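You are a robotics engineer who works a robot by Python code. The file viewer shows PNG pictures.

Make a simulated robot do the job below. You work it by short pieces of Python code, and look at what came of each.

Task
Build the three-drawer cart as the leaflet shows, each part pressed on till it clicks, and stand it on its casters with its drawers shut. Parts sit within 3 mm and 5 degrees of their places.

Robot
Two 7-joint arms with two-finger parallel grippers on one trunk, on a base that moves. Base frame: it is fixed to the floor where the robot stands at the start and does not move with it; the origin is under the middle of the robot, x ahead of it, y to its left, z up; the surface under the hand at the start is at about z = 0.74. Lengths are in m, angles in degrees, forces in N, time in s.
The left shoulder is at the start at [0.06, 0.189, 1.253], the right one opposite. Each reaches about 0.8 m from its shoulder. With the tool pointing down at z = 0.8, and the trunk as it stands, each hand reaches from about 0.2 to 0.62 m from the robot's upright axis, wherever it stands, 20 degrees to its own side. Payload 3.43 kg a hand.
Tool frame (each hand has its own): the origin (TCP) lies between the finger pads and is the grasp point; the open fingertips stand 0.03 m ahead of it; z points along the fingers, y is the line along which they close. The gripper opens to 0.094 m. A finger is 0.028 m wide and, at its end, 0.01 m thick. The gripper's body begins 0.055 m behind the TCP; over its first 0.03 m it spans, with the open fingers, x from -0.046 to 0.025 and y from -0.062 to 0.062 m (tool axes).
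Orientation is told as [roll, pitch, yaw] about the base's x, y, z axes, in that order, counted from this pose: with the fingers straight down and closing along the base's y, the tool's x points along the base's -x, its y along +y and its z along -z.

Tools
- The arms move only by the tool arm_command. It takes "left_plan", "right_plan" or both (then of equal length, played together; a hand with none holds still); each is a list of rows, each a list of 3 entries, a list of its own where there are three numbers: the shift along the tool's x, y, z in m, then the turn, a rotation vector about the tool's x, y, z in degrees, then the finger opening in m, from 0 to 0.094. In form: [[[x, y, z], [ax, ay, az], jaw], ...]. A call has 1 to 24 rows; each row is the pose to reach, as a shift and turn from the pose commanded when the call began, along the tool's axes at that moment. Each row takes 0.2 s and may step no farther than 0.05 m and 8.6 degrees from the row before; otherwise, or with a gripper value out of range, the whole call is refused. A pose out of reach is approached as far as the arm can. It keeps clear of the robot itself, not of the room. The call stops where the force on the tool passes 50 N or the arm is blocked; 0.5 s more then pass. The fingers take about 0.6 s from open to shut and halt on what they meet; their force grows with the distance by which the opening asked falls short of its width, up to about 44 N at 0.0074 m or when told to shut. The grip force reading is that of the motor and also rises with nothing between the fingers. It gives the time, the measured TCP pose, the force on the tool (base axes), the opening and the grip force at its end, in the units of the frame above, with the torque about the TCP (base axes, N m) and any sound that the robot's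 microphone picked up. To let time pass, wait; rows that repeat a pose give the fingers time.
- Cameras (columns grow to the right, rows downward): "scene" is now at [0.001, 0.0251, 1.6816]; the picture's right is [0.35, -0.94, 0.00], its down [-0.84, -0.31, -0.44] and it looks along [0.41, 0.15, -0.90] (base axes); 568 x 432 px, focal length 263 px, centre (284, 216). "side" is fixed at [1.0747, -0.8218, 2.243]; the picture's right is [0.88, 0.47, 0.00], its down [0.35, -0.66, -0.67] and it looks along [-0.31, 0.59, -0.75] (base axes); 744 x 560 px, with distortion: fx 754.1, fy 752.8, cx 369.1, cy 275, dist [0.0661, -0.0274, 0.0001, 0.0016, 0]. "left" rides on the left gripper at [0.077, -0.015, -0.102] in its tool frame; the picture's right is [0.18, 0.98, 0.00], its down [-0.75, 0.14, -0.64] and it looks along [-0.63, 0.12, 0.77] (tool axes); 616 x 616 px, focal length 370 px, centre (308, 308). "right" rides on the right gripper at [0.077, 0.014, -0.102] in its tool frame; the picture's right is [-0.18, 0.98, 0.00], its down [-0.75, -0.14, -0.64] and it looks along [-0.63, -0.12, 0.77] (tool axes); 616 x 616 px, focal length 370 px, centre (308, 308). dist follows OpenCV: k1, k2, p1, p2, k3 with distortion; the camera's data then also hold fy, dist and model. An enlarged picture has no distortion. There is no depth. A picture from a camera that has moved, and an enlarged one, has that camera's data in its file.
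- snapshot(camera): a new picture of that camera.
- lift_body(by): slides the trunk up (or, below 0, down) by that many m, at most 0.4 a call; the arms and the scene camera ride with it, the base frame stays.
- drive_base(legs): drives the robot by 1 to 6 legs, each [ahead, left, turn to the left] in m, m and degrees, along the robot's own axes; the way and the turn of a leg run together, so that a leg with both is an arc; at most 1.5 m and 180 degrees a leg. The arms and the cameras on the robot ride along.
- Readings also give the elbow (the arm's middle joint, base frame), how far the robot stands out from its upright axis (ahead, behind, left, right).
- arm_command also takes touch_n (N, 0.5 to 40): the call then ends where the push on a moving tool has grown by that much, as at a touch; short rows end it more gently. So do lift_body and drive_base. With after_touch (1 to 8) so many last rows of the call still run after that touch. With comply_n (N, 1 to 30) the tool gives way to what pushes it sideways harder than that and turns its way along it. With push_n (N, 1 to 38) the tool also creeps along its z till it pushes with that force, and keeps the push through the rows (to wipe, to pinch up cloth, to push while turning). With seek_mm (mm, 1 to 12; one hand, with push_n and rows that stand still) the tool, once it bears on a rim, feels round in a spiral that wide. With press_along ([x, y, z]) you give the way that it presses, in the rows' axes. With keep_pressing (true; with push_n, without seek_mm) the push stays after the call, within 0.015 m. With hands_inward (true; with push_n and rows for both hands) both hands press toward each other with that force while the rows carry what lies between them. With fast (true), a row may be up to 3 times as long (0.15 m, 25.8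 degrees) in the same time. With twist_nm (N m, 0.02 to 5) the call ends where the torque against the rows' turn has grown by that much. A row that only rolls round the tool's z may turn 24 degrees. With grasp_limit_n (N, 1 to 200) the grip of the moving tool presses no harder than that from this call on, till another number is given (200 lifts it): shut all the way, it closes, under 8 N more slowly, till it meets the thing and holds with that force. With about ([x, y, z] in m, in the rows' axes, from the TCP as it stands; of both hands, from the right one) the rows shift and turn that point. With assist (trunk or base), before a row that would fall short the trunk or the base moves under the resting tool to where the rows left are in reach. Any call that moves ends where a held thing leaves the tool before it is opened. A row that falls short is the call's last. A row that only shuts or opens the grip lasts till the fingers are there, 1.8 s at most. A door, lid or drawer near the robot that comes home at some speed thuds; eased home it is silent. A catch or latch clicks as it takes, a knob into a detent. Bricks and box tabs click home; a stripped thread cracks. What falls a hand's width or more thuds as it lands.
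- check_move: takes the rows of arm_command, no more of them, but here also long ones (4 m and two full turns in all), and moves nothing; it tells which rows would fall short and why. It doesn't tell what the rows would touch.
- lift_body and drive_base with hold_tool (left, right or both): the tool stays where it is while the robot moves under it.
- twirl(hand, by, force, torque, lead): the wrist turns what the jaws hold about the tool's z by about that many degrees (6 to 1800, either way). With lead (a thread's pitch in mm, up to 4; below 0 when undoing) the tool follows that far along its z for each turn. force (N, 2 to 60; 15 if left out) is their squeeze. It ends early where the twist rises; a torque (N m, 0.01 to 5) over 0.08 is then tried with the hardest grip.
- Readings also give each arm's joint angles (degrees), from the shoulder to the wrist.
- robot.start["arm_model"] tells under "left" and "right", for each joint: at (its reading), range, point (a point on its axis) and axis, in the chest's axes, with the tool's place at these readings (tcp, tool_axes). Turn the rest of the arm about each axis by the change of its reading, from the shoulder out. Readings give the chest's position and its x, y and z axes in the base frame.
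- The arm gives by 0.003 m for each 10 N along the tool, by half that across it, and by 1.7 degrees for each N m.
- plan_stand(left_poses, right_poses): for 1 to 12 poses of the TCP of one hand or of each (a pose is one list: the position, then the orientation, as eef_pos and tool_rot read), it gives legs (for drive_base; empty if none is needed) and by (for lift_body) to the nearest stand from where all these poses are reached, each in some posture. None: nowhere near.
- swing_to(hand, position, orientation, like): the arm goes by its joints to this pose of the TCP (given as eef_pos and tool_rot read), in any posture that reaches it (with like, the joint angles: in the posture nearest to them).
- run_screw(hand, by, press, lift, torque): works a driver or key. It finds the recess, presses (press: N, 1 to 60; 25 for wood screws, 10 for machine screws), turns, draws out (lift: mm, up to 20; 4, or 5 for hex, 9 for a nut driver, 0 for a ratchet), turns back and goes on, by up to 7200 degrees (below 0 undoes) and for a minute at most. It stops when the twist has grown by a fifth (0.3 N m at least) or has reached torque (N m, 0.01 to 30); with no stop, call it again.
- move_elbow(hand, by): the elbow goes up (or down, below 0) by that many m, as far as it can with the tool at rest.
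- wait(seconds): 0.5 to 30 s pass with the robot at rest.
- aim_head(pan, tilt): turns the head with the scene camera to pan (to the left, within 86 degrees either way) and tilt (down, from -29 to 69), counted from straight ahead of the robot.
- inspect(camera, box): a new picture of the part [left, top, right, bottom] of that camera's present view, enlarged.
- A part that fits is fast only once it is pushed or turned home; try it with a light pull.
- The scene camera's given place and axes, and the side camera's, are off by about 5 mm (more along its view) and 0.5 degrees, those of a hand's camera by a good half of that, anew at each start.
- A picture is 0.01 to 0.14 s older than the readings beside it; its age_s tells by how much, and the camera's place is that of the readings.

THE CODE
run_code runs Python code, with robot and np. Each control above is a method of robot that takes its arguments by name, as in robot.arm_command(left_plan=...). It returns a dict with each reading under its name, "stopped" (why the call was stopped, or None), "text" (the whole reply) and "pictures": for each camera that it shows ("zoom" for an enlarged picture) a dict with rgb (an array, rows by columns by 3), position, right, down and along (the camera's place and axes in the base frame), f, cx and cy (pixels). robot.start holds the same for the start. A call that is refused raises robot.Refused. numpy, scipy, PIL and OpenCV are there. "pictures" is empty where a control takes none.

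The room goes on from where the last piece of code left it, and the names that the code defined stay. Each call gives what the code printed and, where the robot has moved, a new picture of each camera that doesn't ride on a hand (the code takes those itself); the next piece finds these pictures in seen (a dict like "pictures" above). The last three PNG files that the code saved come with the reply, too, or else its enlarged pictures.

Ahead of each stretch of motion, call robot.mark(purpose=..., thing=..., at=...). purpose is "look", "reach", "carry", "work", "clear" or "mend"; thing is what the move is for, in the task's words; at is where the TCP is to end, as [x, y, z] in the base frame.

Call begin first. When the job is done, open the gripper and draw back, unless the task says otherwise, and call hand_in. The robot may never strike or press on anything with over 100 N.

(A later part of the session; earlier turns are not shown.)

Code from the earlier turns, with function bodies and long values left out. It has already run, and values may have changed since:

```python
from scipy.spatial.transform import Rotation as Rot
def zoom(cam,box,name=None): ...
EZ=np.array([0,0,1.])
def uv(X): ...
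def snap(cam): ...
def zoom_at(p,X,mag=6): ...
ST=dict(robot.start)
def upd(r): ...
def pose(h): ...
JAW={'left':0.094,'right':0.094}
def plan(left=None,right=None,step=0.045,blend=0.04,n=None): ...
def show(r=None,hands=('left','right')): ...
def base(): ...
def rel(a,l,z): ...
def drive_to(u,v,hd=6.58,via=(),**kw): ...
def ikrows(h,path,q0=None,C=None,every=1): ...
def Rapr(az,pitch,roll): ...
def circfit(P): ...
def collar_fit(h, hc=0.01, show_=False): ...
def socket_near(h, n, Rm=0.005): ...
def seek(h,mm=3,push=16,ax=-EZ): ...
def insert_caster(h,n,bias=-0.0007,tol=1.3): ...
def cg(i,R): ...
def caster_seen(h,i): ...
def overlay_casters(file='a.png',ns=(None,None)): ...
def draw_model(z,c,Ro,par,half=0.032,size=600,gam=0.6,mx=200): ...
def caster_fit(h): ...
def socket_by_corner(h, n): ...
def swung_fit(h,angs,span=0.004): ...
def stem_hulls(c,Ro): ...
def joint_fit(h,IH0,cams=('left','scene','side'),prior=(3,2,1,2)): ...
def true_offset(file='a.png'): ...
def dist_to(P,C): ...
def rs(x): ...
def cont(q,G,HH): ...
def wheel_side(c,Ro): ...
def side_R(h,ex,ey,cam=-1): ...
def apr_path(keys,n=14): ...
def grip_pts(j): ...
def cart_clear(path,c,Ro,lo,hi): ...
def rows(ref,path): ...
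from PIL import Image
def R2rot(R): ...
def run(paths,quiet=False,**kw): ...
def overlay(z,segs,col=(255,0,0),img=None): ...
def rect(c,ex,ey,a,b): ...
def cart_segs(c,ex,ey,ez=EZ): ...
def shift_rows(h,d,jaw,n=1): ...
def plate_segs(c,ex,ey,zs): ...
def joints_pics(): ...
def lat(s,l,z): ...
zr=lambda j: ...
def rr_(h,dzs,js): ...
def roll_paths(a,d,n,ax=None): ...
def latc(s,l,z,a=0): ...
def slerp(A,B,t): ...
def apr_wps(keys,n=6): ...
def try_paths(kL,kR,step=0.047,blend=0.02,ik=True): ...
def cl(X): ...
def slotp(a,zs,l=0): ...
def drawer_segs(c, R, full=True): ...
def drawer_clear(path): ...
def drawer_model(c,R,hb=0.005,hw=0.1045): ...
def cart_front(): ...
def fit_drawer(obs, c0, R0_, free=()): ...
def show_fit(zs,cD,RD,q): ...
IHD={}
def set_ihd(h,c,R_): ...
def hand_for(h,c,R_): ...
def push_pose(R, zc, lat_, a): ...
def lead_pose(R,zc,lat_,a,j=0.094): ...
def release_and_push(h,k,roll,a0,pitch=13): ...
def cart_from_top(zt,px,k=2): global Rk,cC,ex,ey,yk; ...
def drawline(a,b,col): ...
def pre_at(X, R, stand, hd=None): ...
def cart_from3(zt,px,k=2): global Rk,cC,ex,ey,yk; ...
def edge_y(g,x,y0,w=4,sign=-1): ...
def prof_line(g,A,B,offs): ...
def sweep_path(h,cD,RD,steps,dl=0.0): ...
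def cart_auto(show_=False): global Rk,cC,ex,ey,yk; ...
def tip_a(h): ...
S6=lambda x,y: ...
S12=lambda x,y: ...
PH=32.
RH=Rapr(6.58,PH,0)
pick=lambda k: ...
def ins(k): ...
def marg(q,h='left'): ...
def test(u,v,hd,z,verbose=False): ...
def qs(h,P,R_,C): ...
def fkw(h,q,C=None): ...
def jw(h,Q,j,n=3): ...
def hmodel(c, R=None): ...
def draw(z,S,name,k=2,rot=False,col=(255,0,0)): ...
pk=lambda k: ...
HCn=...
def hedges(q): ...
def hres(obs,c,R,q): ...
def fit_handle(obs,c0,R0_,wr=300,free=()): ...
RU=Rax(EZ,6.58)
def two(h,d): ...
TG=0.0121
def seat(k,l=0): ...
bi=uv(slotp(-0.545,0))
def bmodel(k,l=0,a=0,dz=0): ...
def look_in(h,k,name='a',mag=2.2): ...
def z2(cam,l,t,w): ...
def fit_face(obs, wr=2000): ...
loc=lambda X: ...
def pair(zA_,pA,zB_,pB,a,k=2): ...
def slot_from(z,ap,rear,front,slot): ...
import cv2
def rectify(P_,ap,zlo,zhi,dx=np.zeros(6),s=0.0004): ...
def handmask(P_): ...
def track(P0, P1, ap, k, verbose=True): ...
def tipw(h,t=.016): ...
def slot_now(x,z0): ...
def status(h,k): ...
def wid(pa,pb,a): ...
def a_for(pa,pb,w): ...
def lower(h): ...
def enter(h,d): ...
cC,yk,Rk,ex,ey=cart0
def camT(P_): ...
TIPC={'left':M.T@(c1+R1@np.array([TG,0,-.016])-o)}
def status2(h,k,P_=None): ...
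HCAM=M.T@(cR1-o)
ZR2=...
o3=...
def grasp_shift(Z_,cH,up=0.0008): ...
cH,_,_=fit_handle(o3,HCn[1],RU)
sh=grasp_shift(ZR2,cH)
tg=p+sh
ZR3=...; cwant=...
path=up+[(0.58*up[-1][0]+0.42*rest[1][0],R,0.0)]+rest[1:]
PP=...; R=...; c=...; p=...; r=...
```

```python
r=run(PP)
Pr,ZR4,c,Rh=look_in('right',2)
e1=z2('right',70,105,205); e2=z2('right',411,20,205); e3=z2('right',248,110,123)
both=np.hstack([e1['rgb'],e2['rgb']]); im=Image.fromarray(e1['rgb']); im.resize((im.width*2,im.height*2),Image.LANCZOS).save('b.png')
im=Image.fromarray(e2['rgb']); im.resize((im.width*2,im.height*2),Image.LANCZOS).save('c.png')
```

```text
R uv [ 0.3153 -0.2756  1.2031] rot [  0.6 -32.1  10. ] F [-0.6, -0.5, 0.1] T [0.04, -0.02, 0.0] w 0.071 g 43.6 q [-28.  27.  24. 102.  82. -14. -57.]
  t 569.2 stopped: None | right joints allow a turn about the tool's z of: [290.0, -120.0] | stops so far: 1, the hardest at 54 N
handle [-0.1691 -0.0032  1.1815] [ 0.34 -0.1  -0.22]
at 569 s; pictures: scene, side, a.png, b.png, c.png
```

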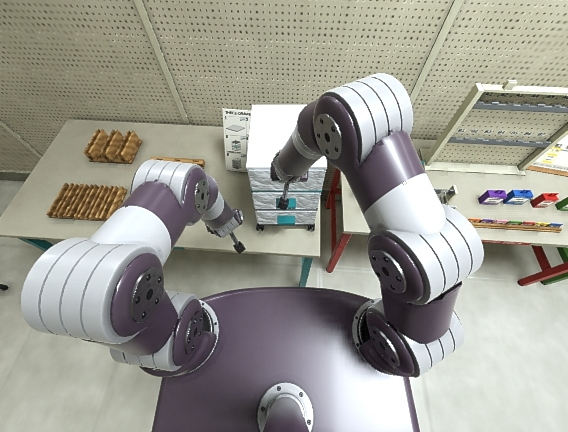

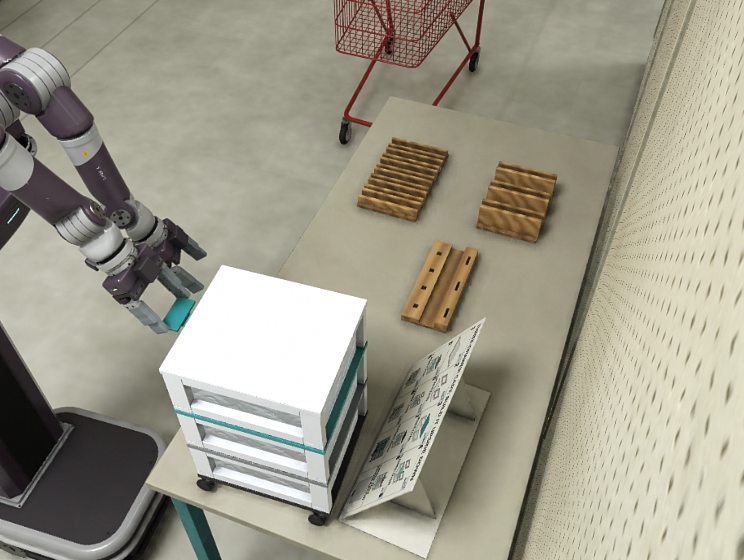

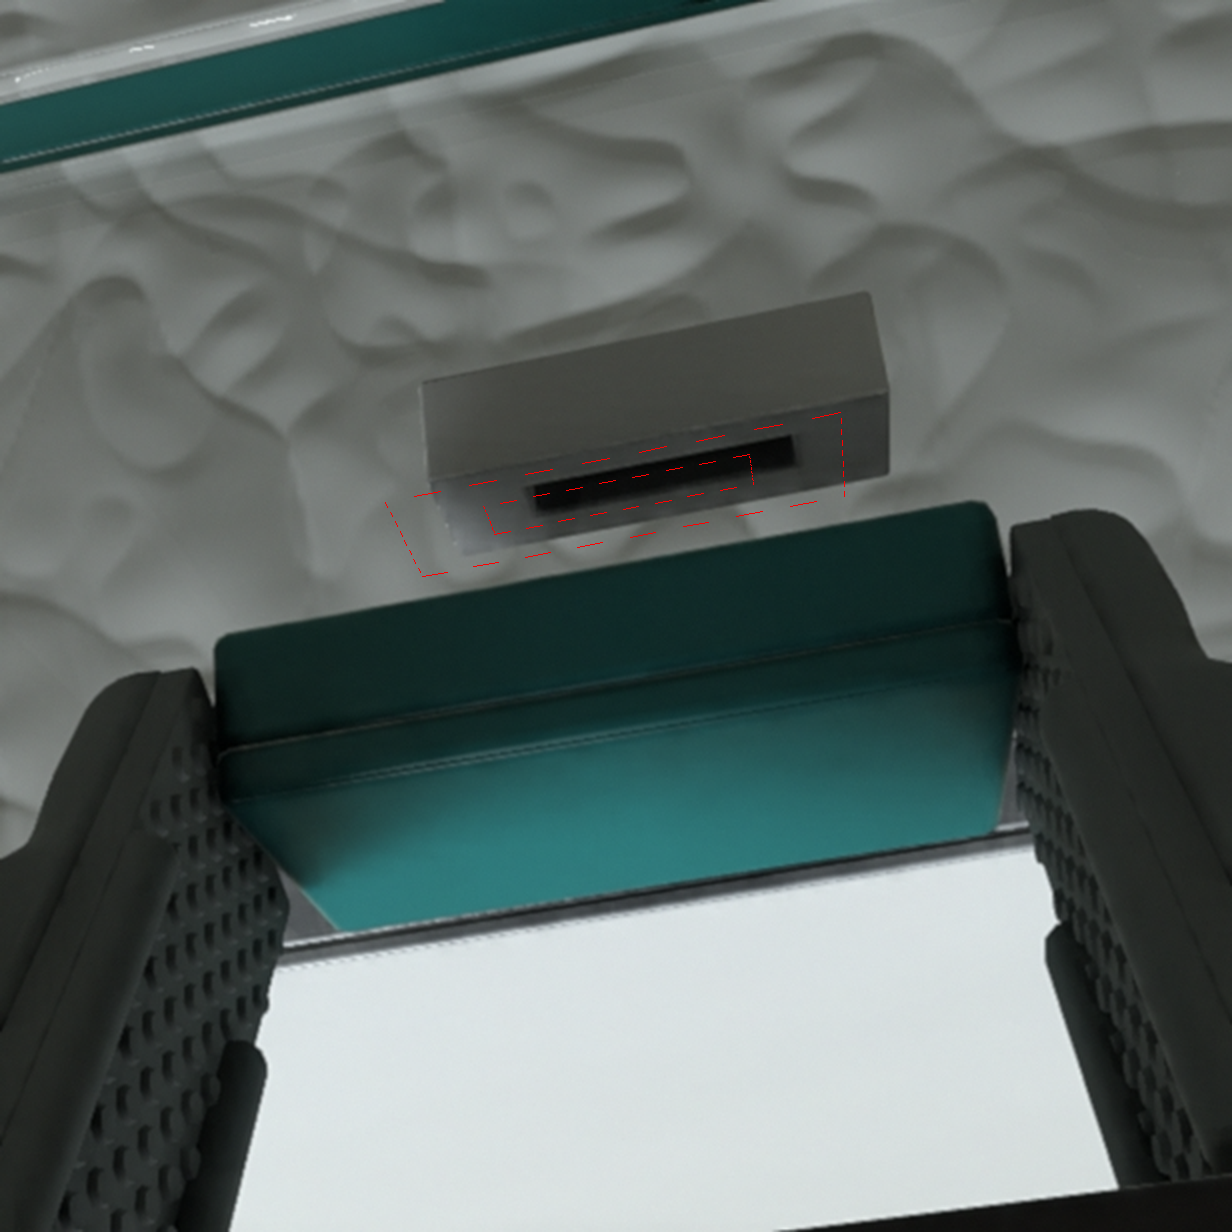

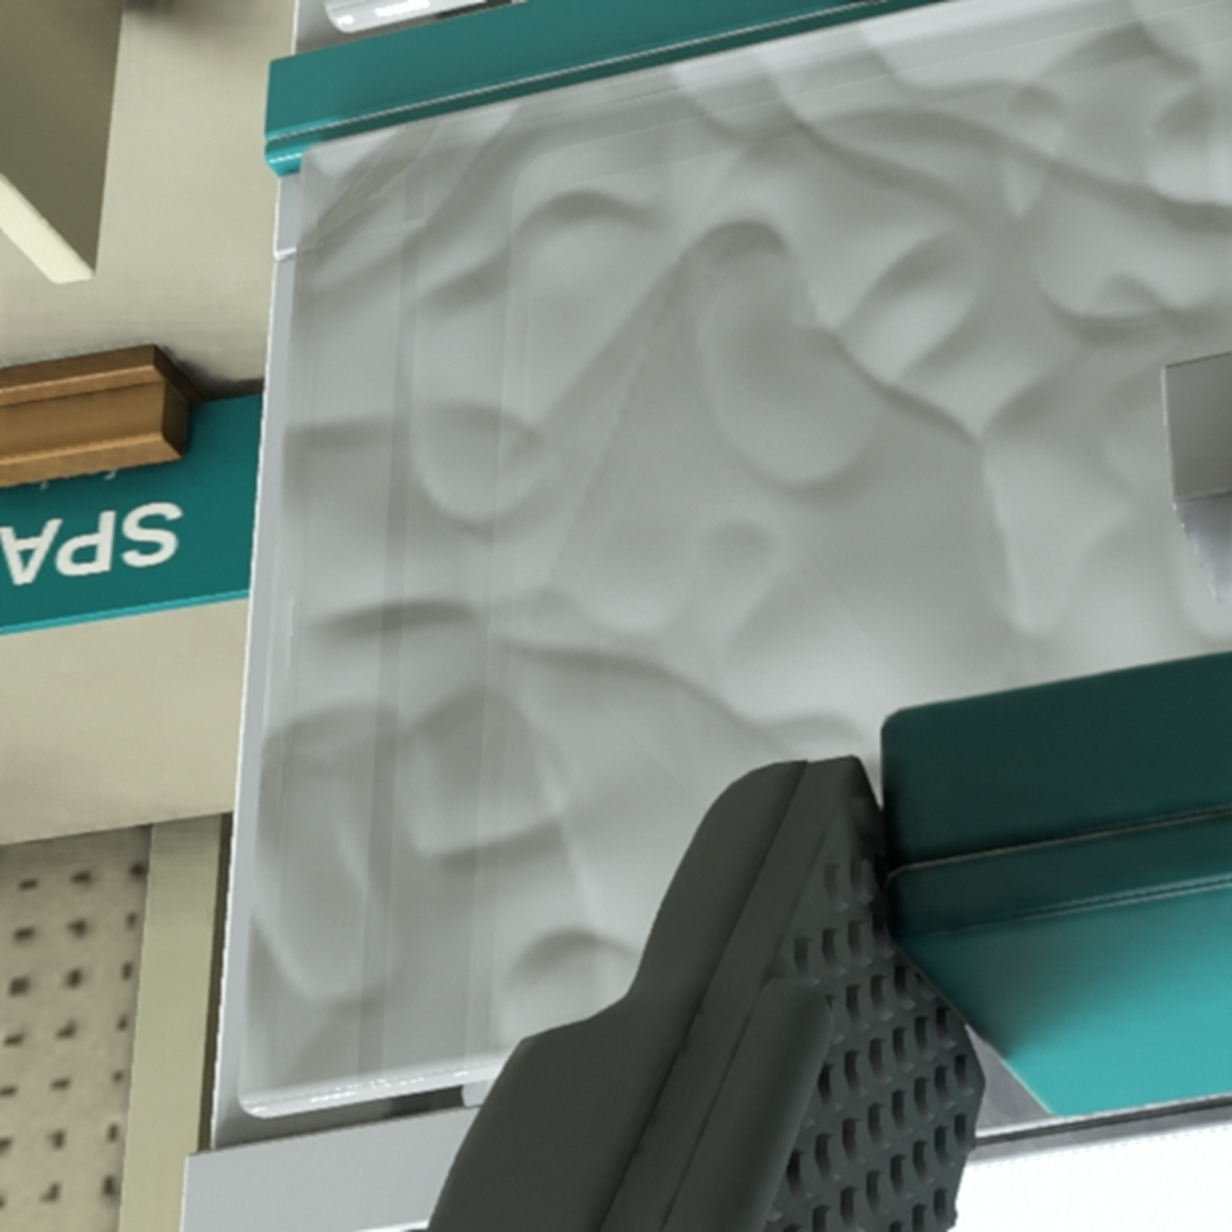

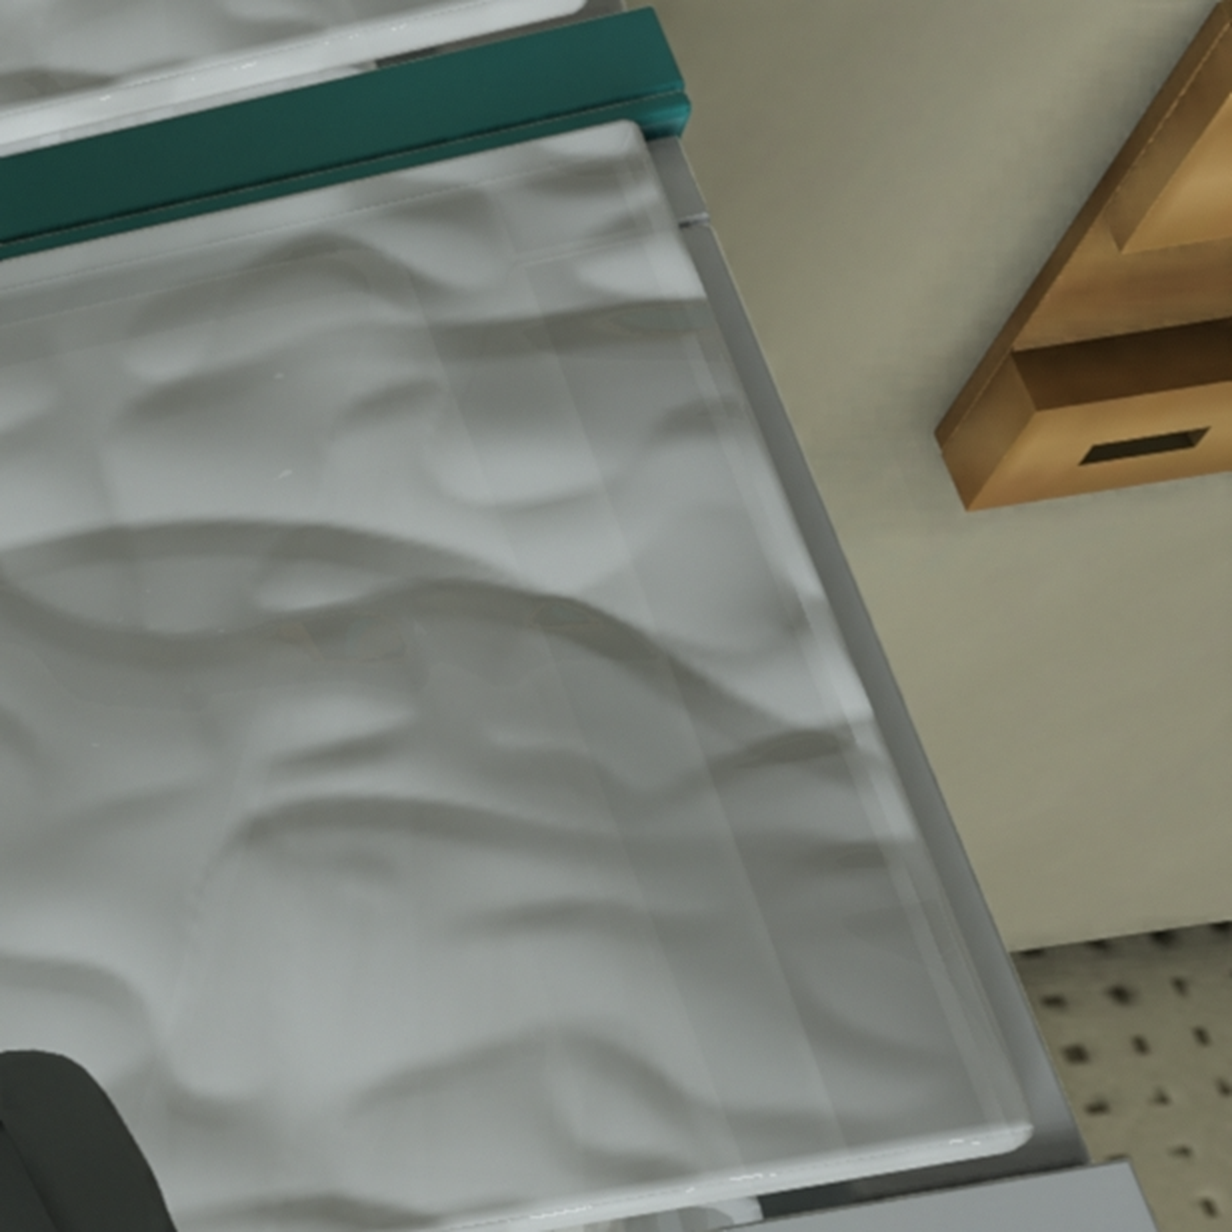

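```python
im=Image.fromarray(e3['rgb']); im.resize((im.width*2,im.height*2),Image.LANCZOS).save('d.png'); print([np.round(z['position'],4).tolist() for z in(Pr,ZR4,e1,e2,e3)])
```

```text
[[0.2252, -0.2442, 1.2493], [0.2252, -0.2442, 1.2493], [0.2252, -0.2442, 1.2493], [0.2252, -0.2442, 1.2493], [0.2252, -0.2442, 1.2493]]
at 569 s; pictures: d.png
```

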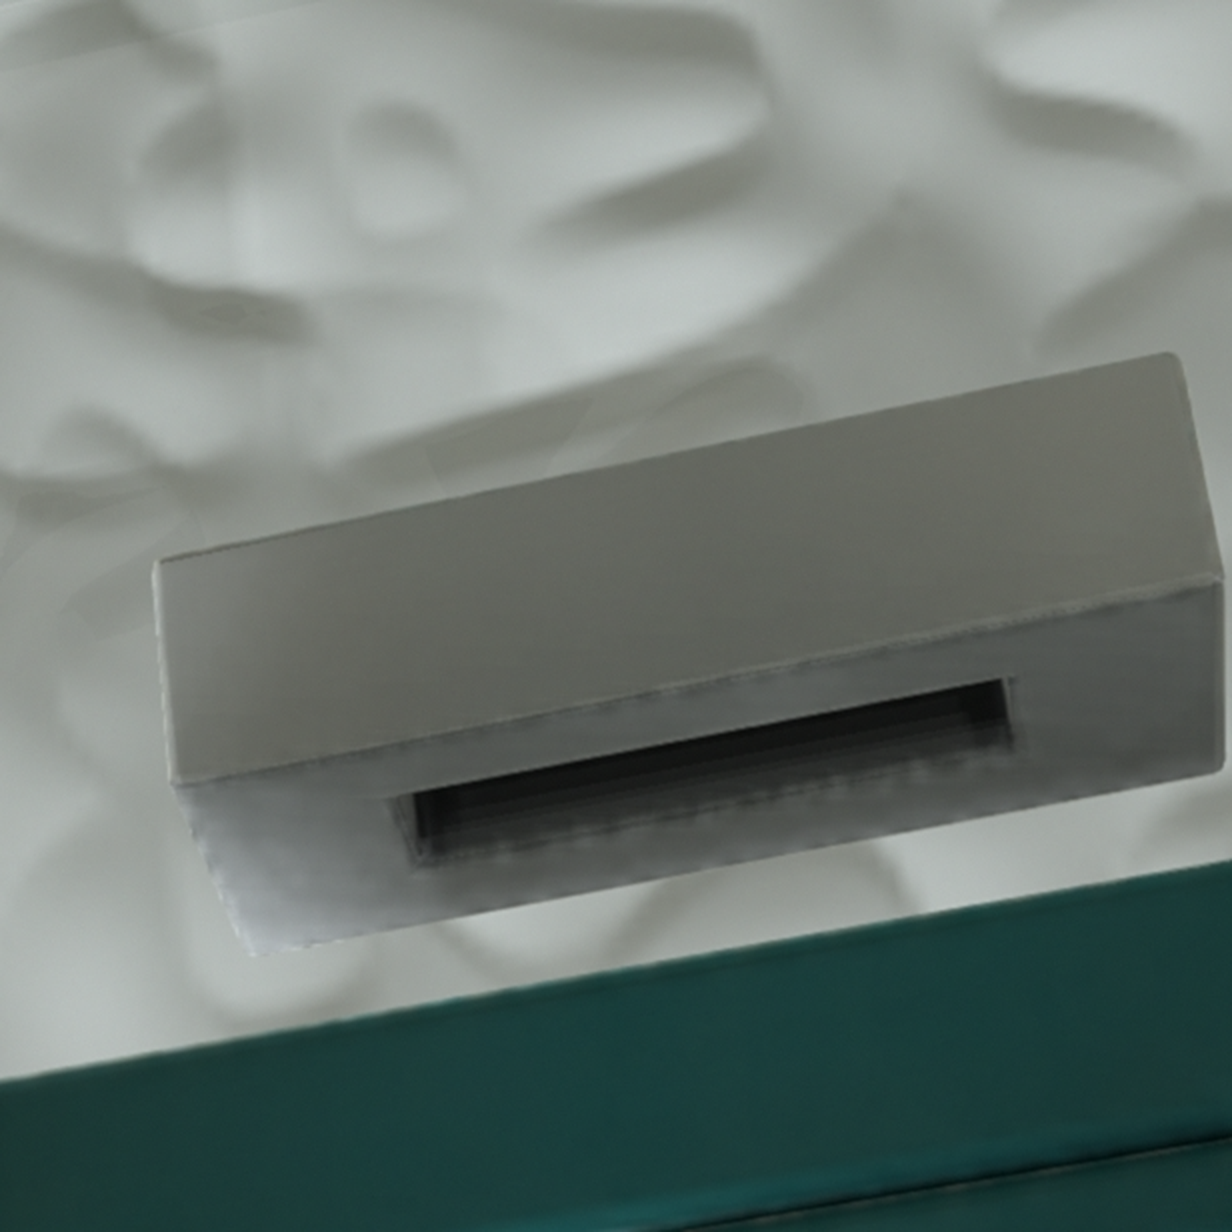

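```python
apb=a_for((304,152),(640,128),.2383); apt=a_for((239,1098),(1033,1127),.2379); ash=a_for((269,60),(653,7),.2479)
print('panel',apb,apt,'shelf',ash)
AP=(apb+apt)/2
S_,r_,f_=slot_from(e3,AP,[(253,957),(1224,769)],[(173,785),(1224,578)],[(388,800),(1014,677),(1013,746),(420,868)])
o4=[(ZR4,2,'lip',(260,627)),(ZR4,2,'lip',(950,504)),(ZR4,2,'far',(370,929)),(ZR4,2,'far',(960,836)),(ZR4,2,'vR',(215,690)),(ZR4,2,'tR',(312,900)),(ZR4,2,'vL',(1002,545)),(ZR4,2,'tL',(1005,785))]
c1,R1,q=fit_handle(o4,c,Rh,wr=30)
o,M=camT(ZR4); tip=c1+R1@np.array([TG,0,-.016]); TIPC['right']=M.T@(tip-o)
SL=slotp(S_[0]/1000,S_[2]/1000,S_[1]/1000); Pref=Pr
print('slot-tip',np.round(Rk.T@(SL-tip)*1000,2),np.degrees(Rot.from_matrix(Rk.T@R1).as_rotvec()))
```

```text
panel -0.0014482758620689524 -0.0015172413793103573 shelf -0.001600000000000037
rear [[-1.4, -20.4, 1132.4], [-1.6, 31.5, 1132.4]] 
front [[-16.8, -20.6, 1132.4], [-16.7, 31.5, 1132.4]] 
slot [[-12.3, -10.6, 1132.4], [-12.3, 21.1, 1132.4], [-6.9, 20.8, 1132.4], [-6.3, -10.2, 1132.4]]
res [ 0.17  0.05  0.11  0.06 -0.12  0.05 -0.07 -0.01] rot [ 0.04 -0.3  -0.08] {}
slot-tip [  3.81   6.09 -33.5 ] [ 0.3746 -0.3996 -0.301 ]
at 569 s; pictures: none, as the robot has not moved
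```

```python
d=SL+0.0032*EZ-0.0003*ex-tip; dv=d[2]*EZ; dh=d-dv
rw=[shift_rows('right',dh*a+dv*b,0.0)[0] for a,b in((.4,.15),(.85,.45),(1,.75),(1,.93),(1,1))]
r=upd(robot.arm_command(right_plan=rw)); show(r,['right'])
P1=snap('right'); P1,d=status2('right',2); d=d-np.array([.0003,0,0])
if 0.0009<np.abs(d[:2]).max()<0.004 and d[2]<-0.002:
    r=upd(robot.arm_command(right_plan=[shift_rows('right',Rk@np.r_[d[:2]*0.85,0]-0.001*EZ,0.0)[0]])); P1=snap('right'); P1,d=status2('right',2); d=d-np.array([.0003,0,0])
if np.abs(d[:2]).max()<=0.0009:
    robot.mark(purpose='work',thing='handle',at=[float(x) for x in hand_for('right',seat(2),Rk)[0]])
    r=enter('right',d*np.array([.7,.7,1])+np.array([0,0,.0008])); P2,d=status2('right',2)
    Image.fromarray(np.hstack([P1['rgb'],P2['rgb']])).save('a.png')
```

```text
R uv [ 0.3193 -0.2682  1.1722] rot [  0.7 -32.1  10. ] F [0.1, -0.4, -0.4] T [-0.02, -0.02, 0.0] w 0.071 g 44.2 q [-29.  29.  30.  96.  76. -15. -49.]
  t 570.8 stopped: None | right joints allow a turn about the tool's z of: [290.0, -130.0] | stops so far: 1, the hardest at 54 N
track mm [-0.34 -2.32 -0.13] deg [-0.02  0.05  0.04] ncc 0.99
slot - tip [ 0.05 -0.81 -3.74]
R uv [ 0.3185 -0.2693  1.1614] rot [  0.7 -32.   10. ] F [-1.2, -0.5, -0.3] T [0.0, 0.01, 0.0] w 0.071 g 44.4 q [-29.  29.  33.  93.  72. -15. -46.]
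  t 572.6 stopped: None | right joints allow a turn about the tool's z of: [290.0, -140.0] | stops so far: 1, the hardest at 54 N
track mm [ 1.   -2.47 -0.65] deg [-0.08  0.06 -0.12] ncc 0.97
slot - tip [ 0.75 -0.34  8.16]
at 573 s; pictures: scene, side, a.png
```

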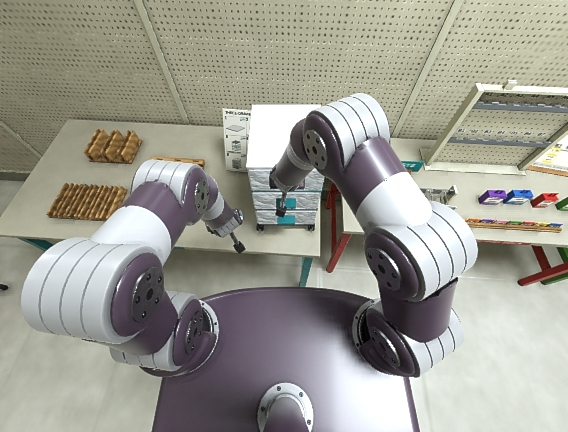

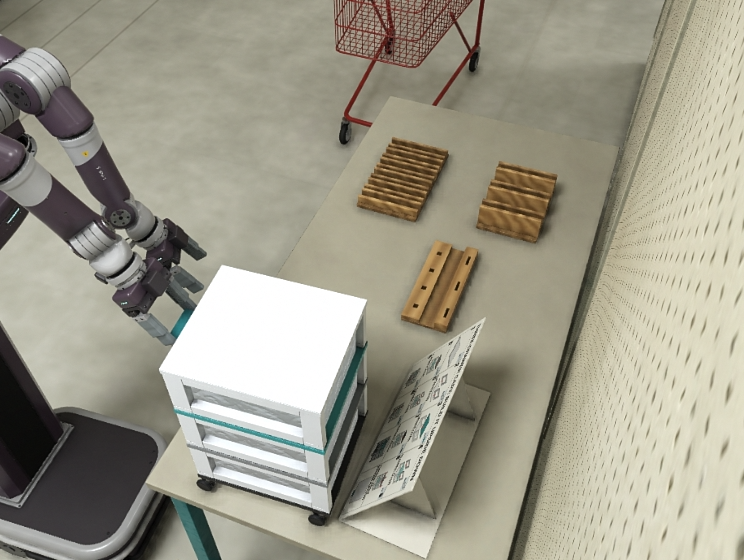

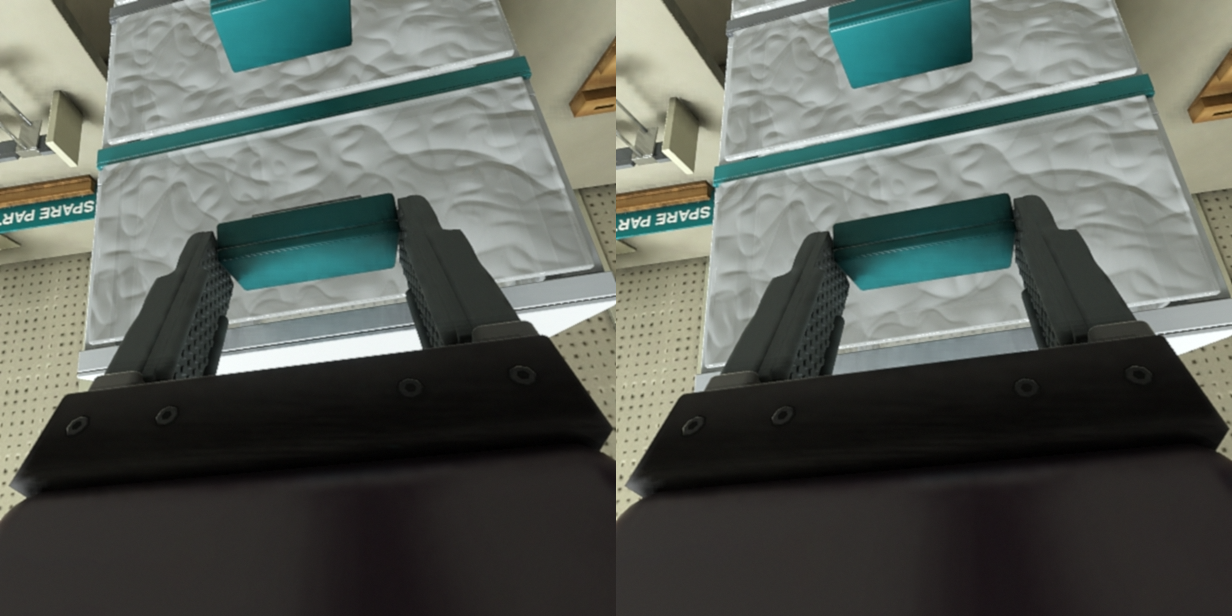

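```python
rw=[shift_rows('right',-z/1000*EZ+a/1000*ex,0.0)[0] for z,a in((1.3,0),(2.6,-.2),(3.9,-.4),(5.2,-.6),(6.5,-.8),(7.8,-1.0),(9.0,-1.2))]
r=upd(robot.arm_command(right_plan=rw,touch_n=21)); show(r,['right'])
P3,d=status2('right',2)
Image.fromarray(np.hstack([P2['rgb'],P3['rgb']])).save('a.png')
```

```text
R uv [ 0.3165 -0.2704  1.1591] rot [  0.1 -33.1  10.2] F [1.1, -2.4, 15.9] T [-0.18, -0.33, 0.01] w 0.071 g 43.8 q [-29.  29.  36.  92.  70. -17. -44.]
  t 574.3 stopped: None | right joints allow a turn about the tool's z of: [280.0, -140.0] | heard: snap | stops so far: 1, the hardest at 54 N
track mm [-1.56 -1.59 -1.46] deg [-0.14 -0.85  0.01] ncc 0.97
slot - tip [ 0.97 -0.15  9.61]
at 574 s; pictures: scene, side, a.png
```

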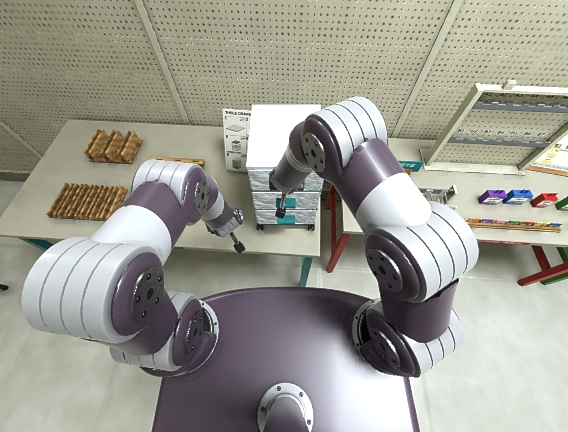

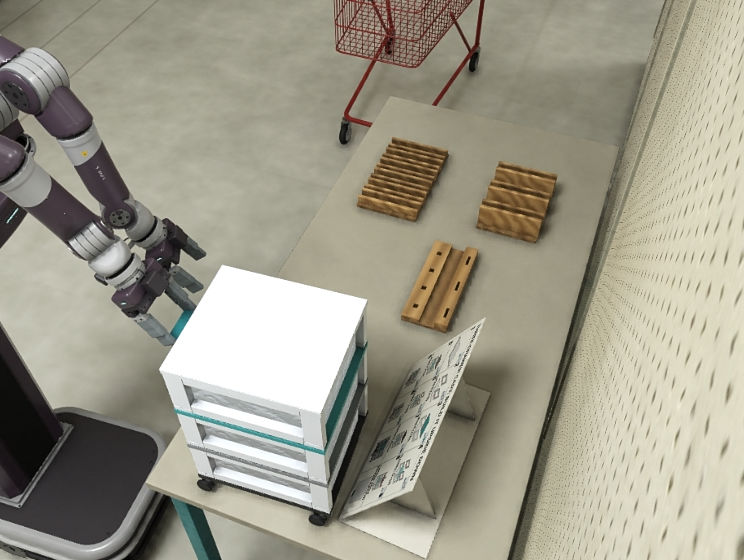

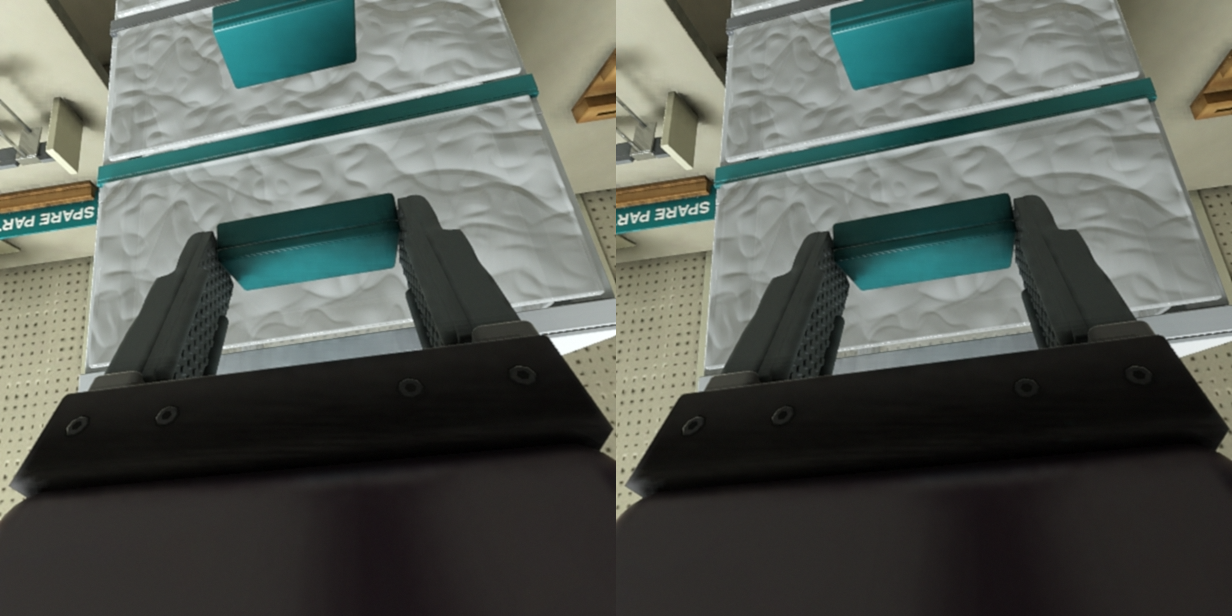

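```python
pr_,Rr_=pose('right'); hd=base()[1]
pre=[(pr_+0.004*EZ,Rr_,0.08),(pr_+0.007*EZ,Rr_,0.09)]
JAW['right']=0.09
wr=[(pr_+0.012*EZ-0.012*ex,Rr_,0.09),(pr_+0.02*EZ-0.06*ex,Rr_,0.09),(rel(0.385,-0.13,1.13),Rapr(hd+8,PH,0),0.09)]
PR_=plan(right=wr,step=0.035,blend=0.025)['right']; RR=pre+[(p+0.007*EZ,R,j) for p,R,j in PR_]
c=robot.check_move(right_plan=rows(pose('right'),RR)); print(c['text'][:300]); ikrows('right',RR,every=3)
print(np.array(cart_clear(RR,cC*np.array([1,1,0]),Rk,[-.185,-.04,.74],[.145,.04,1.14])))
if 'every row' in c['text']:
    robot.mark(purpose='clear',thing='cart',at=[float(x) for x in RR[-1][0]])
    r=run({'right':RR})
    cart_auto()
    sc=snap('scene'); zF=zoom_at(sc,slotp(0,1.0),4.5); im=Image.fromarray(zF['rgb']); im.resize((im.width*2,im.height*2),Image.LANCZOS).save('a.png')
    Pr=snap('right'); im=Image.fromarray(Pr['rgb']).rotate(180); im.resize((1232,1232),Image.LANCZOS).save('b.png')
    z=zoom('side',[130,250,130+372,250+280]); im=Image.fromarray(z['rgb']); im.resize((im.width*2,im.height*2),Image.LANCZOS).save('c.png')
```

```text
every row is in reach
0 [-30.  29.  34.  93.  72. -17. -45.] 0.0
3 [-33.  20.  38.  99.  71. -18. -41.] 0.0
6 [-24.  -2.  68.  98.  38. -18. -19.] 0.0
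9 [-11. -11.  81.  97.   6. -19.  -3.] 0.0
[0.003 0.006 0.012 0.03  0.049 0.059 0.071 0.086 0.098 0.103]
R uv [ 0.2137 -0.4027  1.1305] rot [  0.7 -30.8  18.5] F [-0.1, 0.3, 0.6] T [-0.01, 0.02, -0.01] w 0.0899 g 0.1 q [-11.  -9.  80.  97.   2. -19.   0.]
  t 576.8 stopped: None | right joints allow a turn about the tool's z of: [170.0, -170.0] | stops so far: 1, the hardest at 54 N
cart [ 0.51   -0.2564] 10.58 moved [0.8 0.1] res [ 0.   0.   0.1 -0.1 -0.1 -0.   0.1  0.2  0.2 -0.1 -0.2 -0.2]
at 577 s; pictures: scene, side, a.png, b.png, c.png
```

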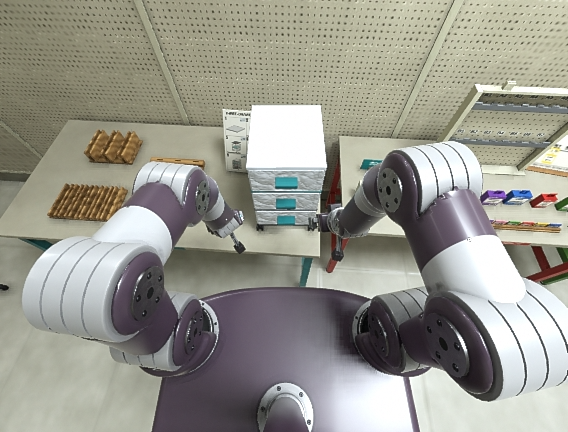

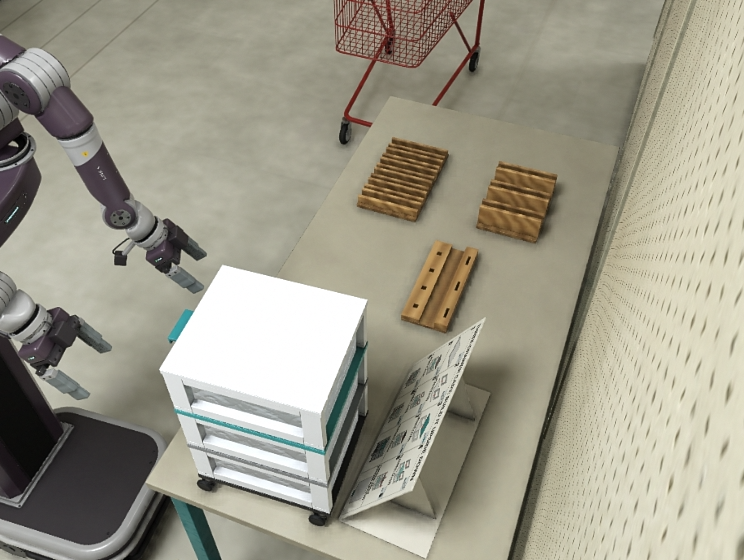

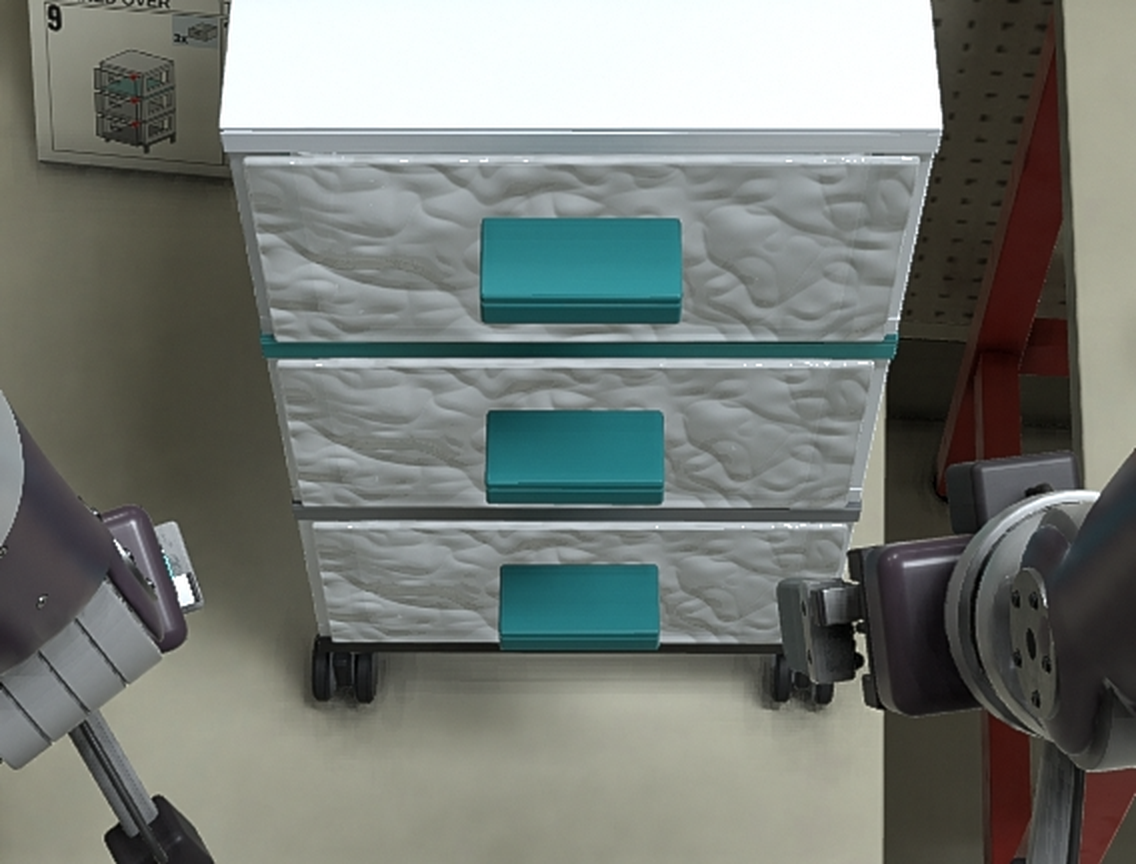

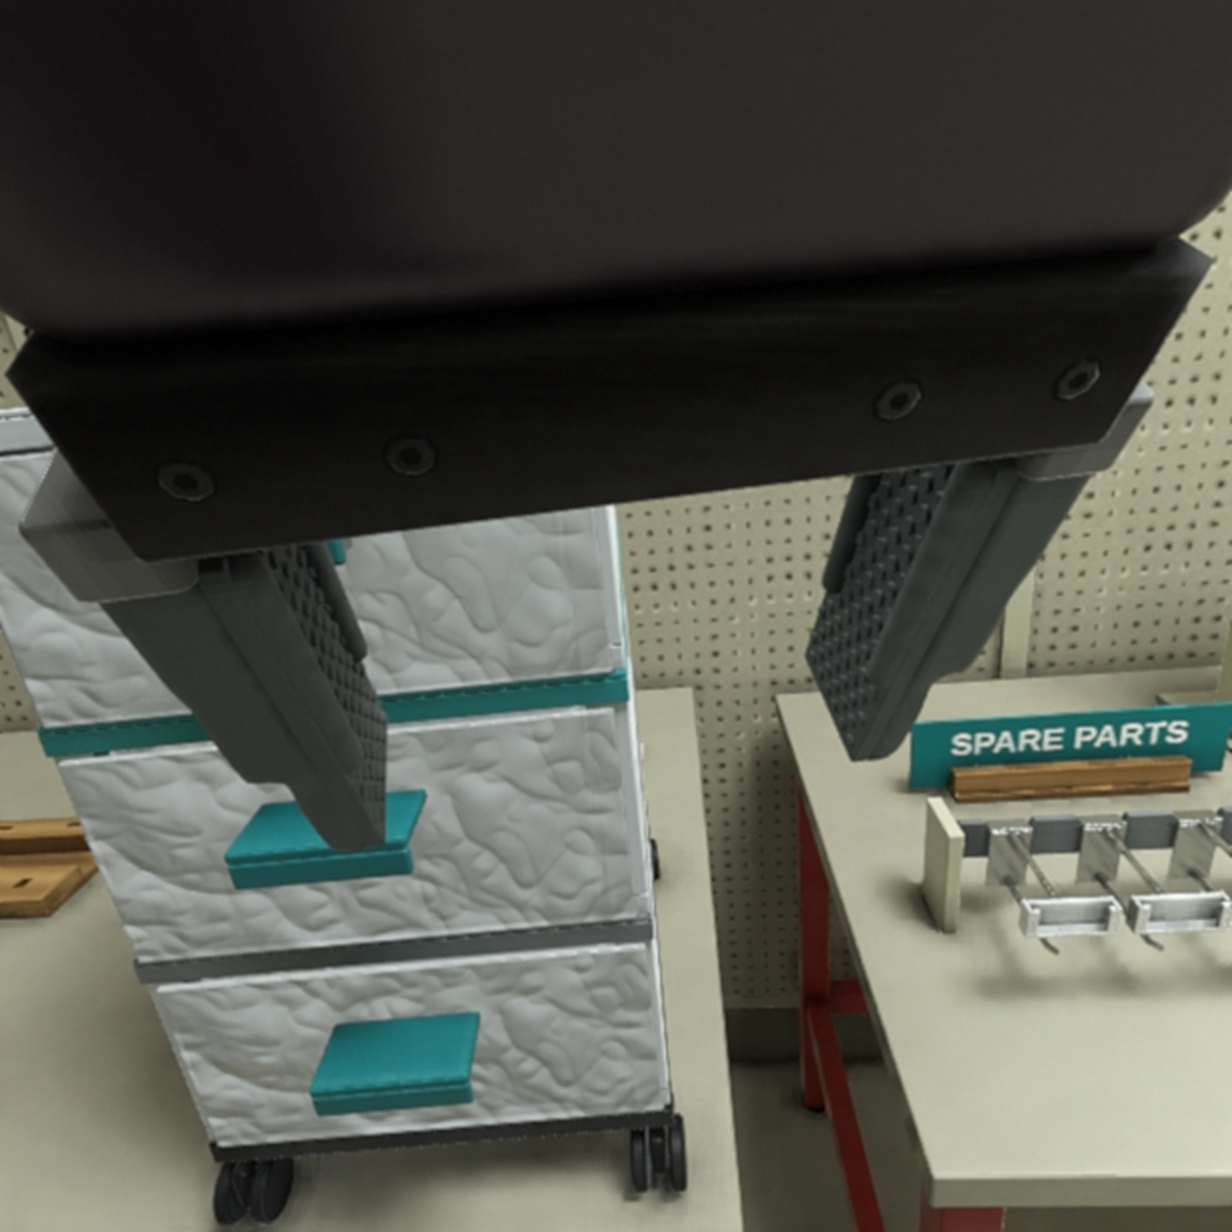

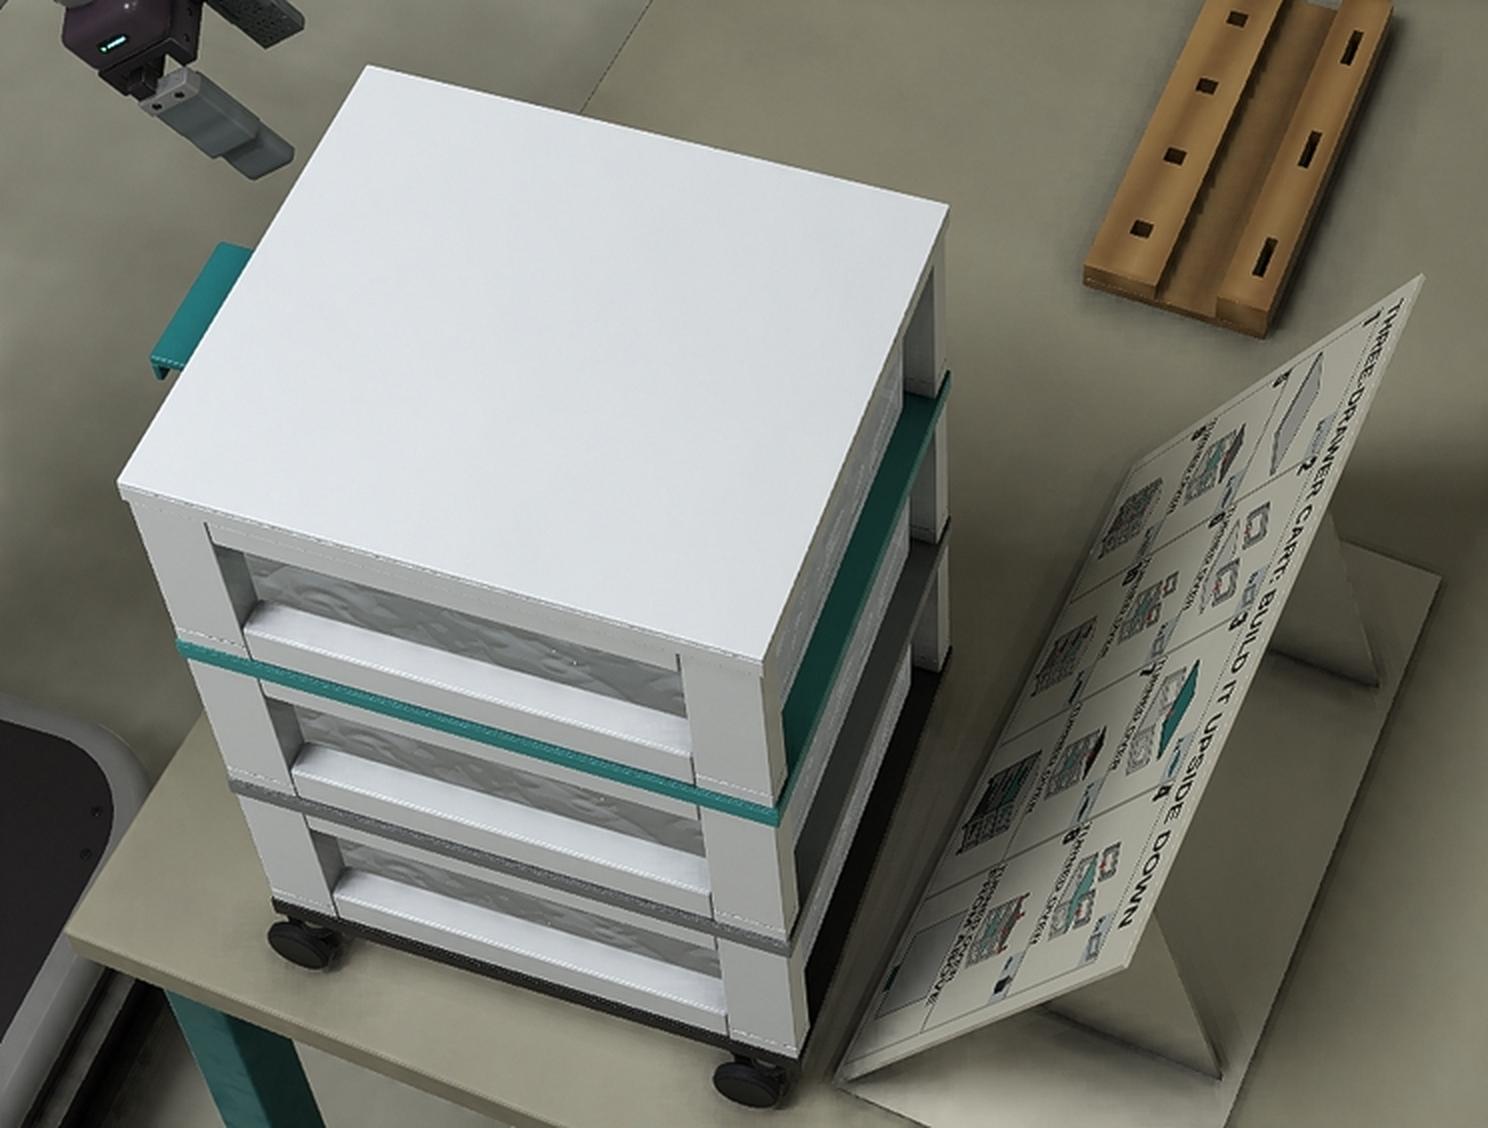

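```python
zq=zoom('side',[335,372,335+124,372+150]); zq['cam']='side'
H_,W_=zq['rgb'].shape[:2]; print(H_,W_)
zl=zoom('side',[330,310,330+186,310+220]); zl['cam']='side'
h_,w_=zl['rgb'].shape[:2]; print(h_,w_)
# leaflet corners in side pixels
C4=np.array([(485,318.5),(412,491),(339.5,519.5),(412.5,367)],np.float32)
def rectq(z,box,name):
    h,w=z['rgb'].shape[:2]; s=np.array([w/(box[2]-box[0]),h/(box[3]-box[1])])
    Hm=cv2.getPerspectiveTransform(((C4-box[:2])*s).astype(np.float32),np.array([(0,0),(1600,0),(1600,1100),(0,1100)],np.float32))
    im=cv2.warpPerspective(z['rgb'],Hm,(1600,1100),flags=cv2.INTER_CUBIC); return im
im=rectq(zl,np.array([330,310,516,530]),'a'); Image.fromarray(np.clip(im*1.5,0,255).astype(np.uint8)).save('a.png')
z5=zoom('right',[270,10,270+150,10+300]); z5['cam']='right'; im=Image.fromarray(z5['rgb']).rotate(180); im.resize((im.width*2,im.height*2),Image.LANCZOS).save('b.png')
Pl=snap('left'); im=Image.fromarray(Pl['rgb']).rotate(180); im.resize((1232,1232),Image.LANCZOS).save('c.png')
```

```text
564 744
564 744
at 577 s; pictures: a.png, b.png, c.png
```

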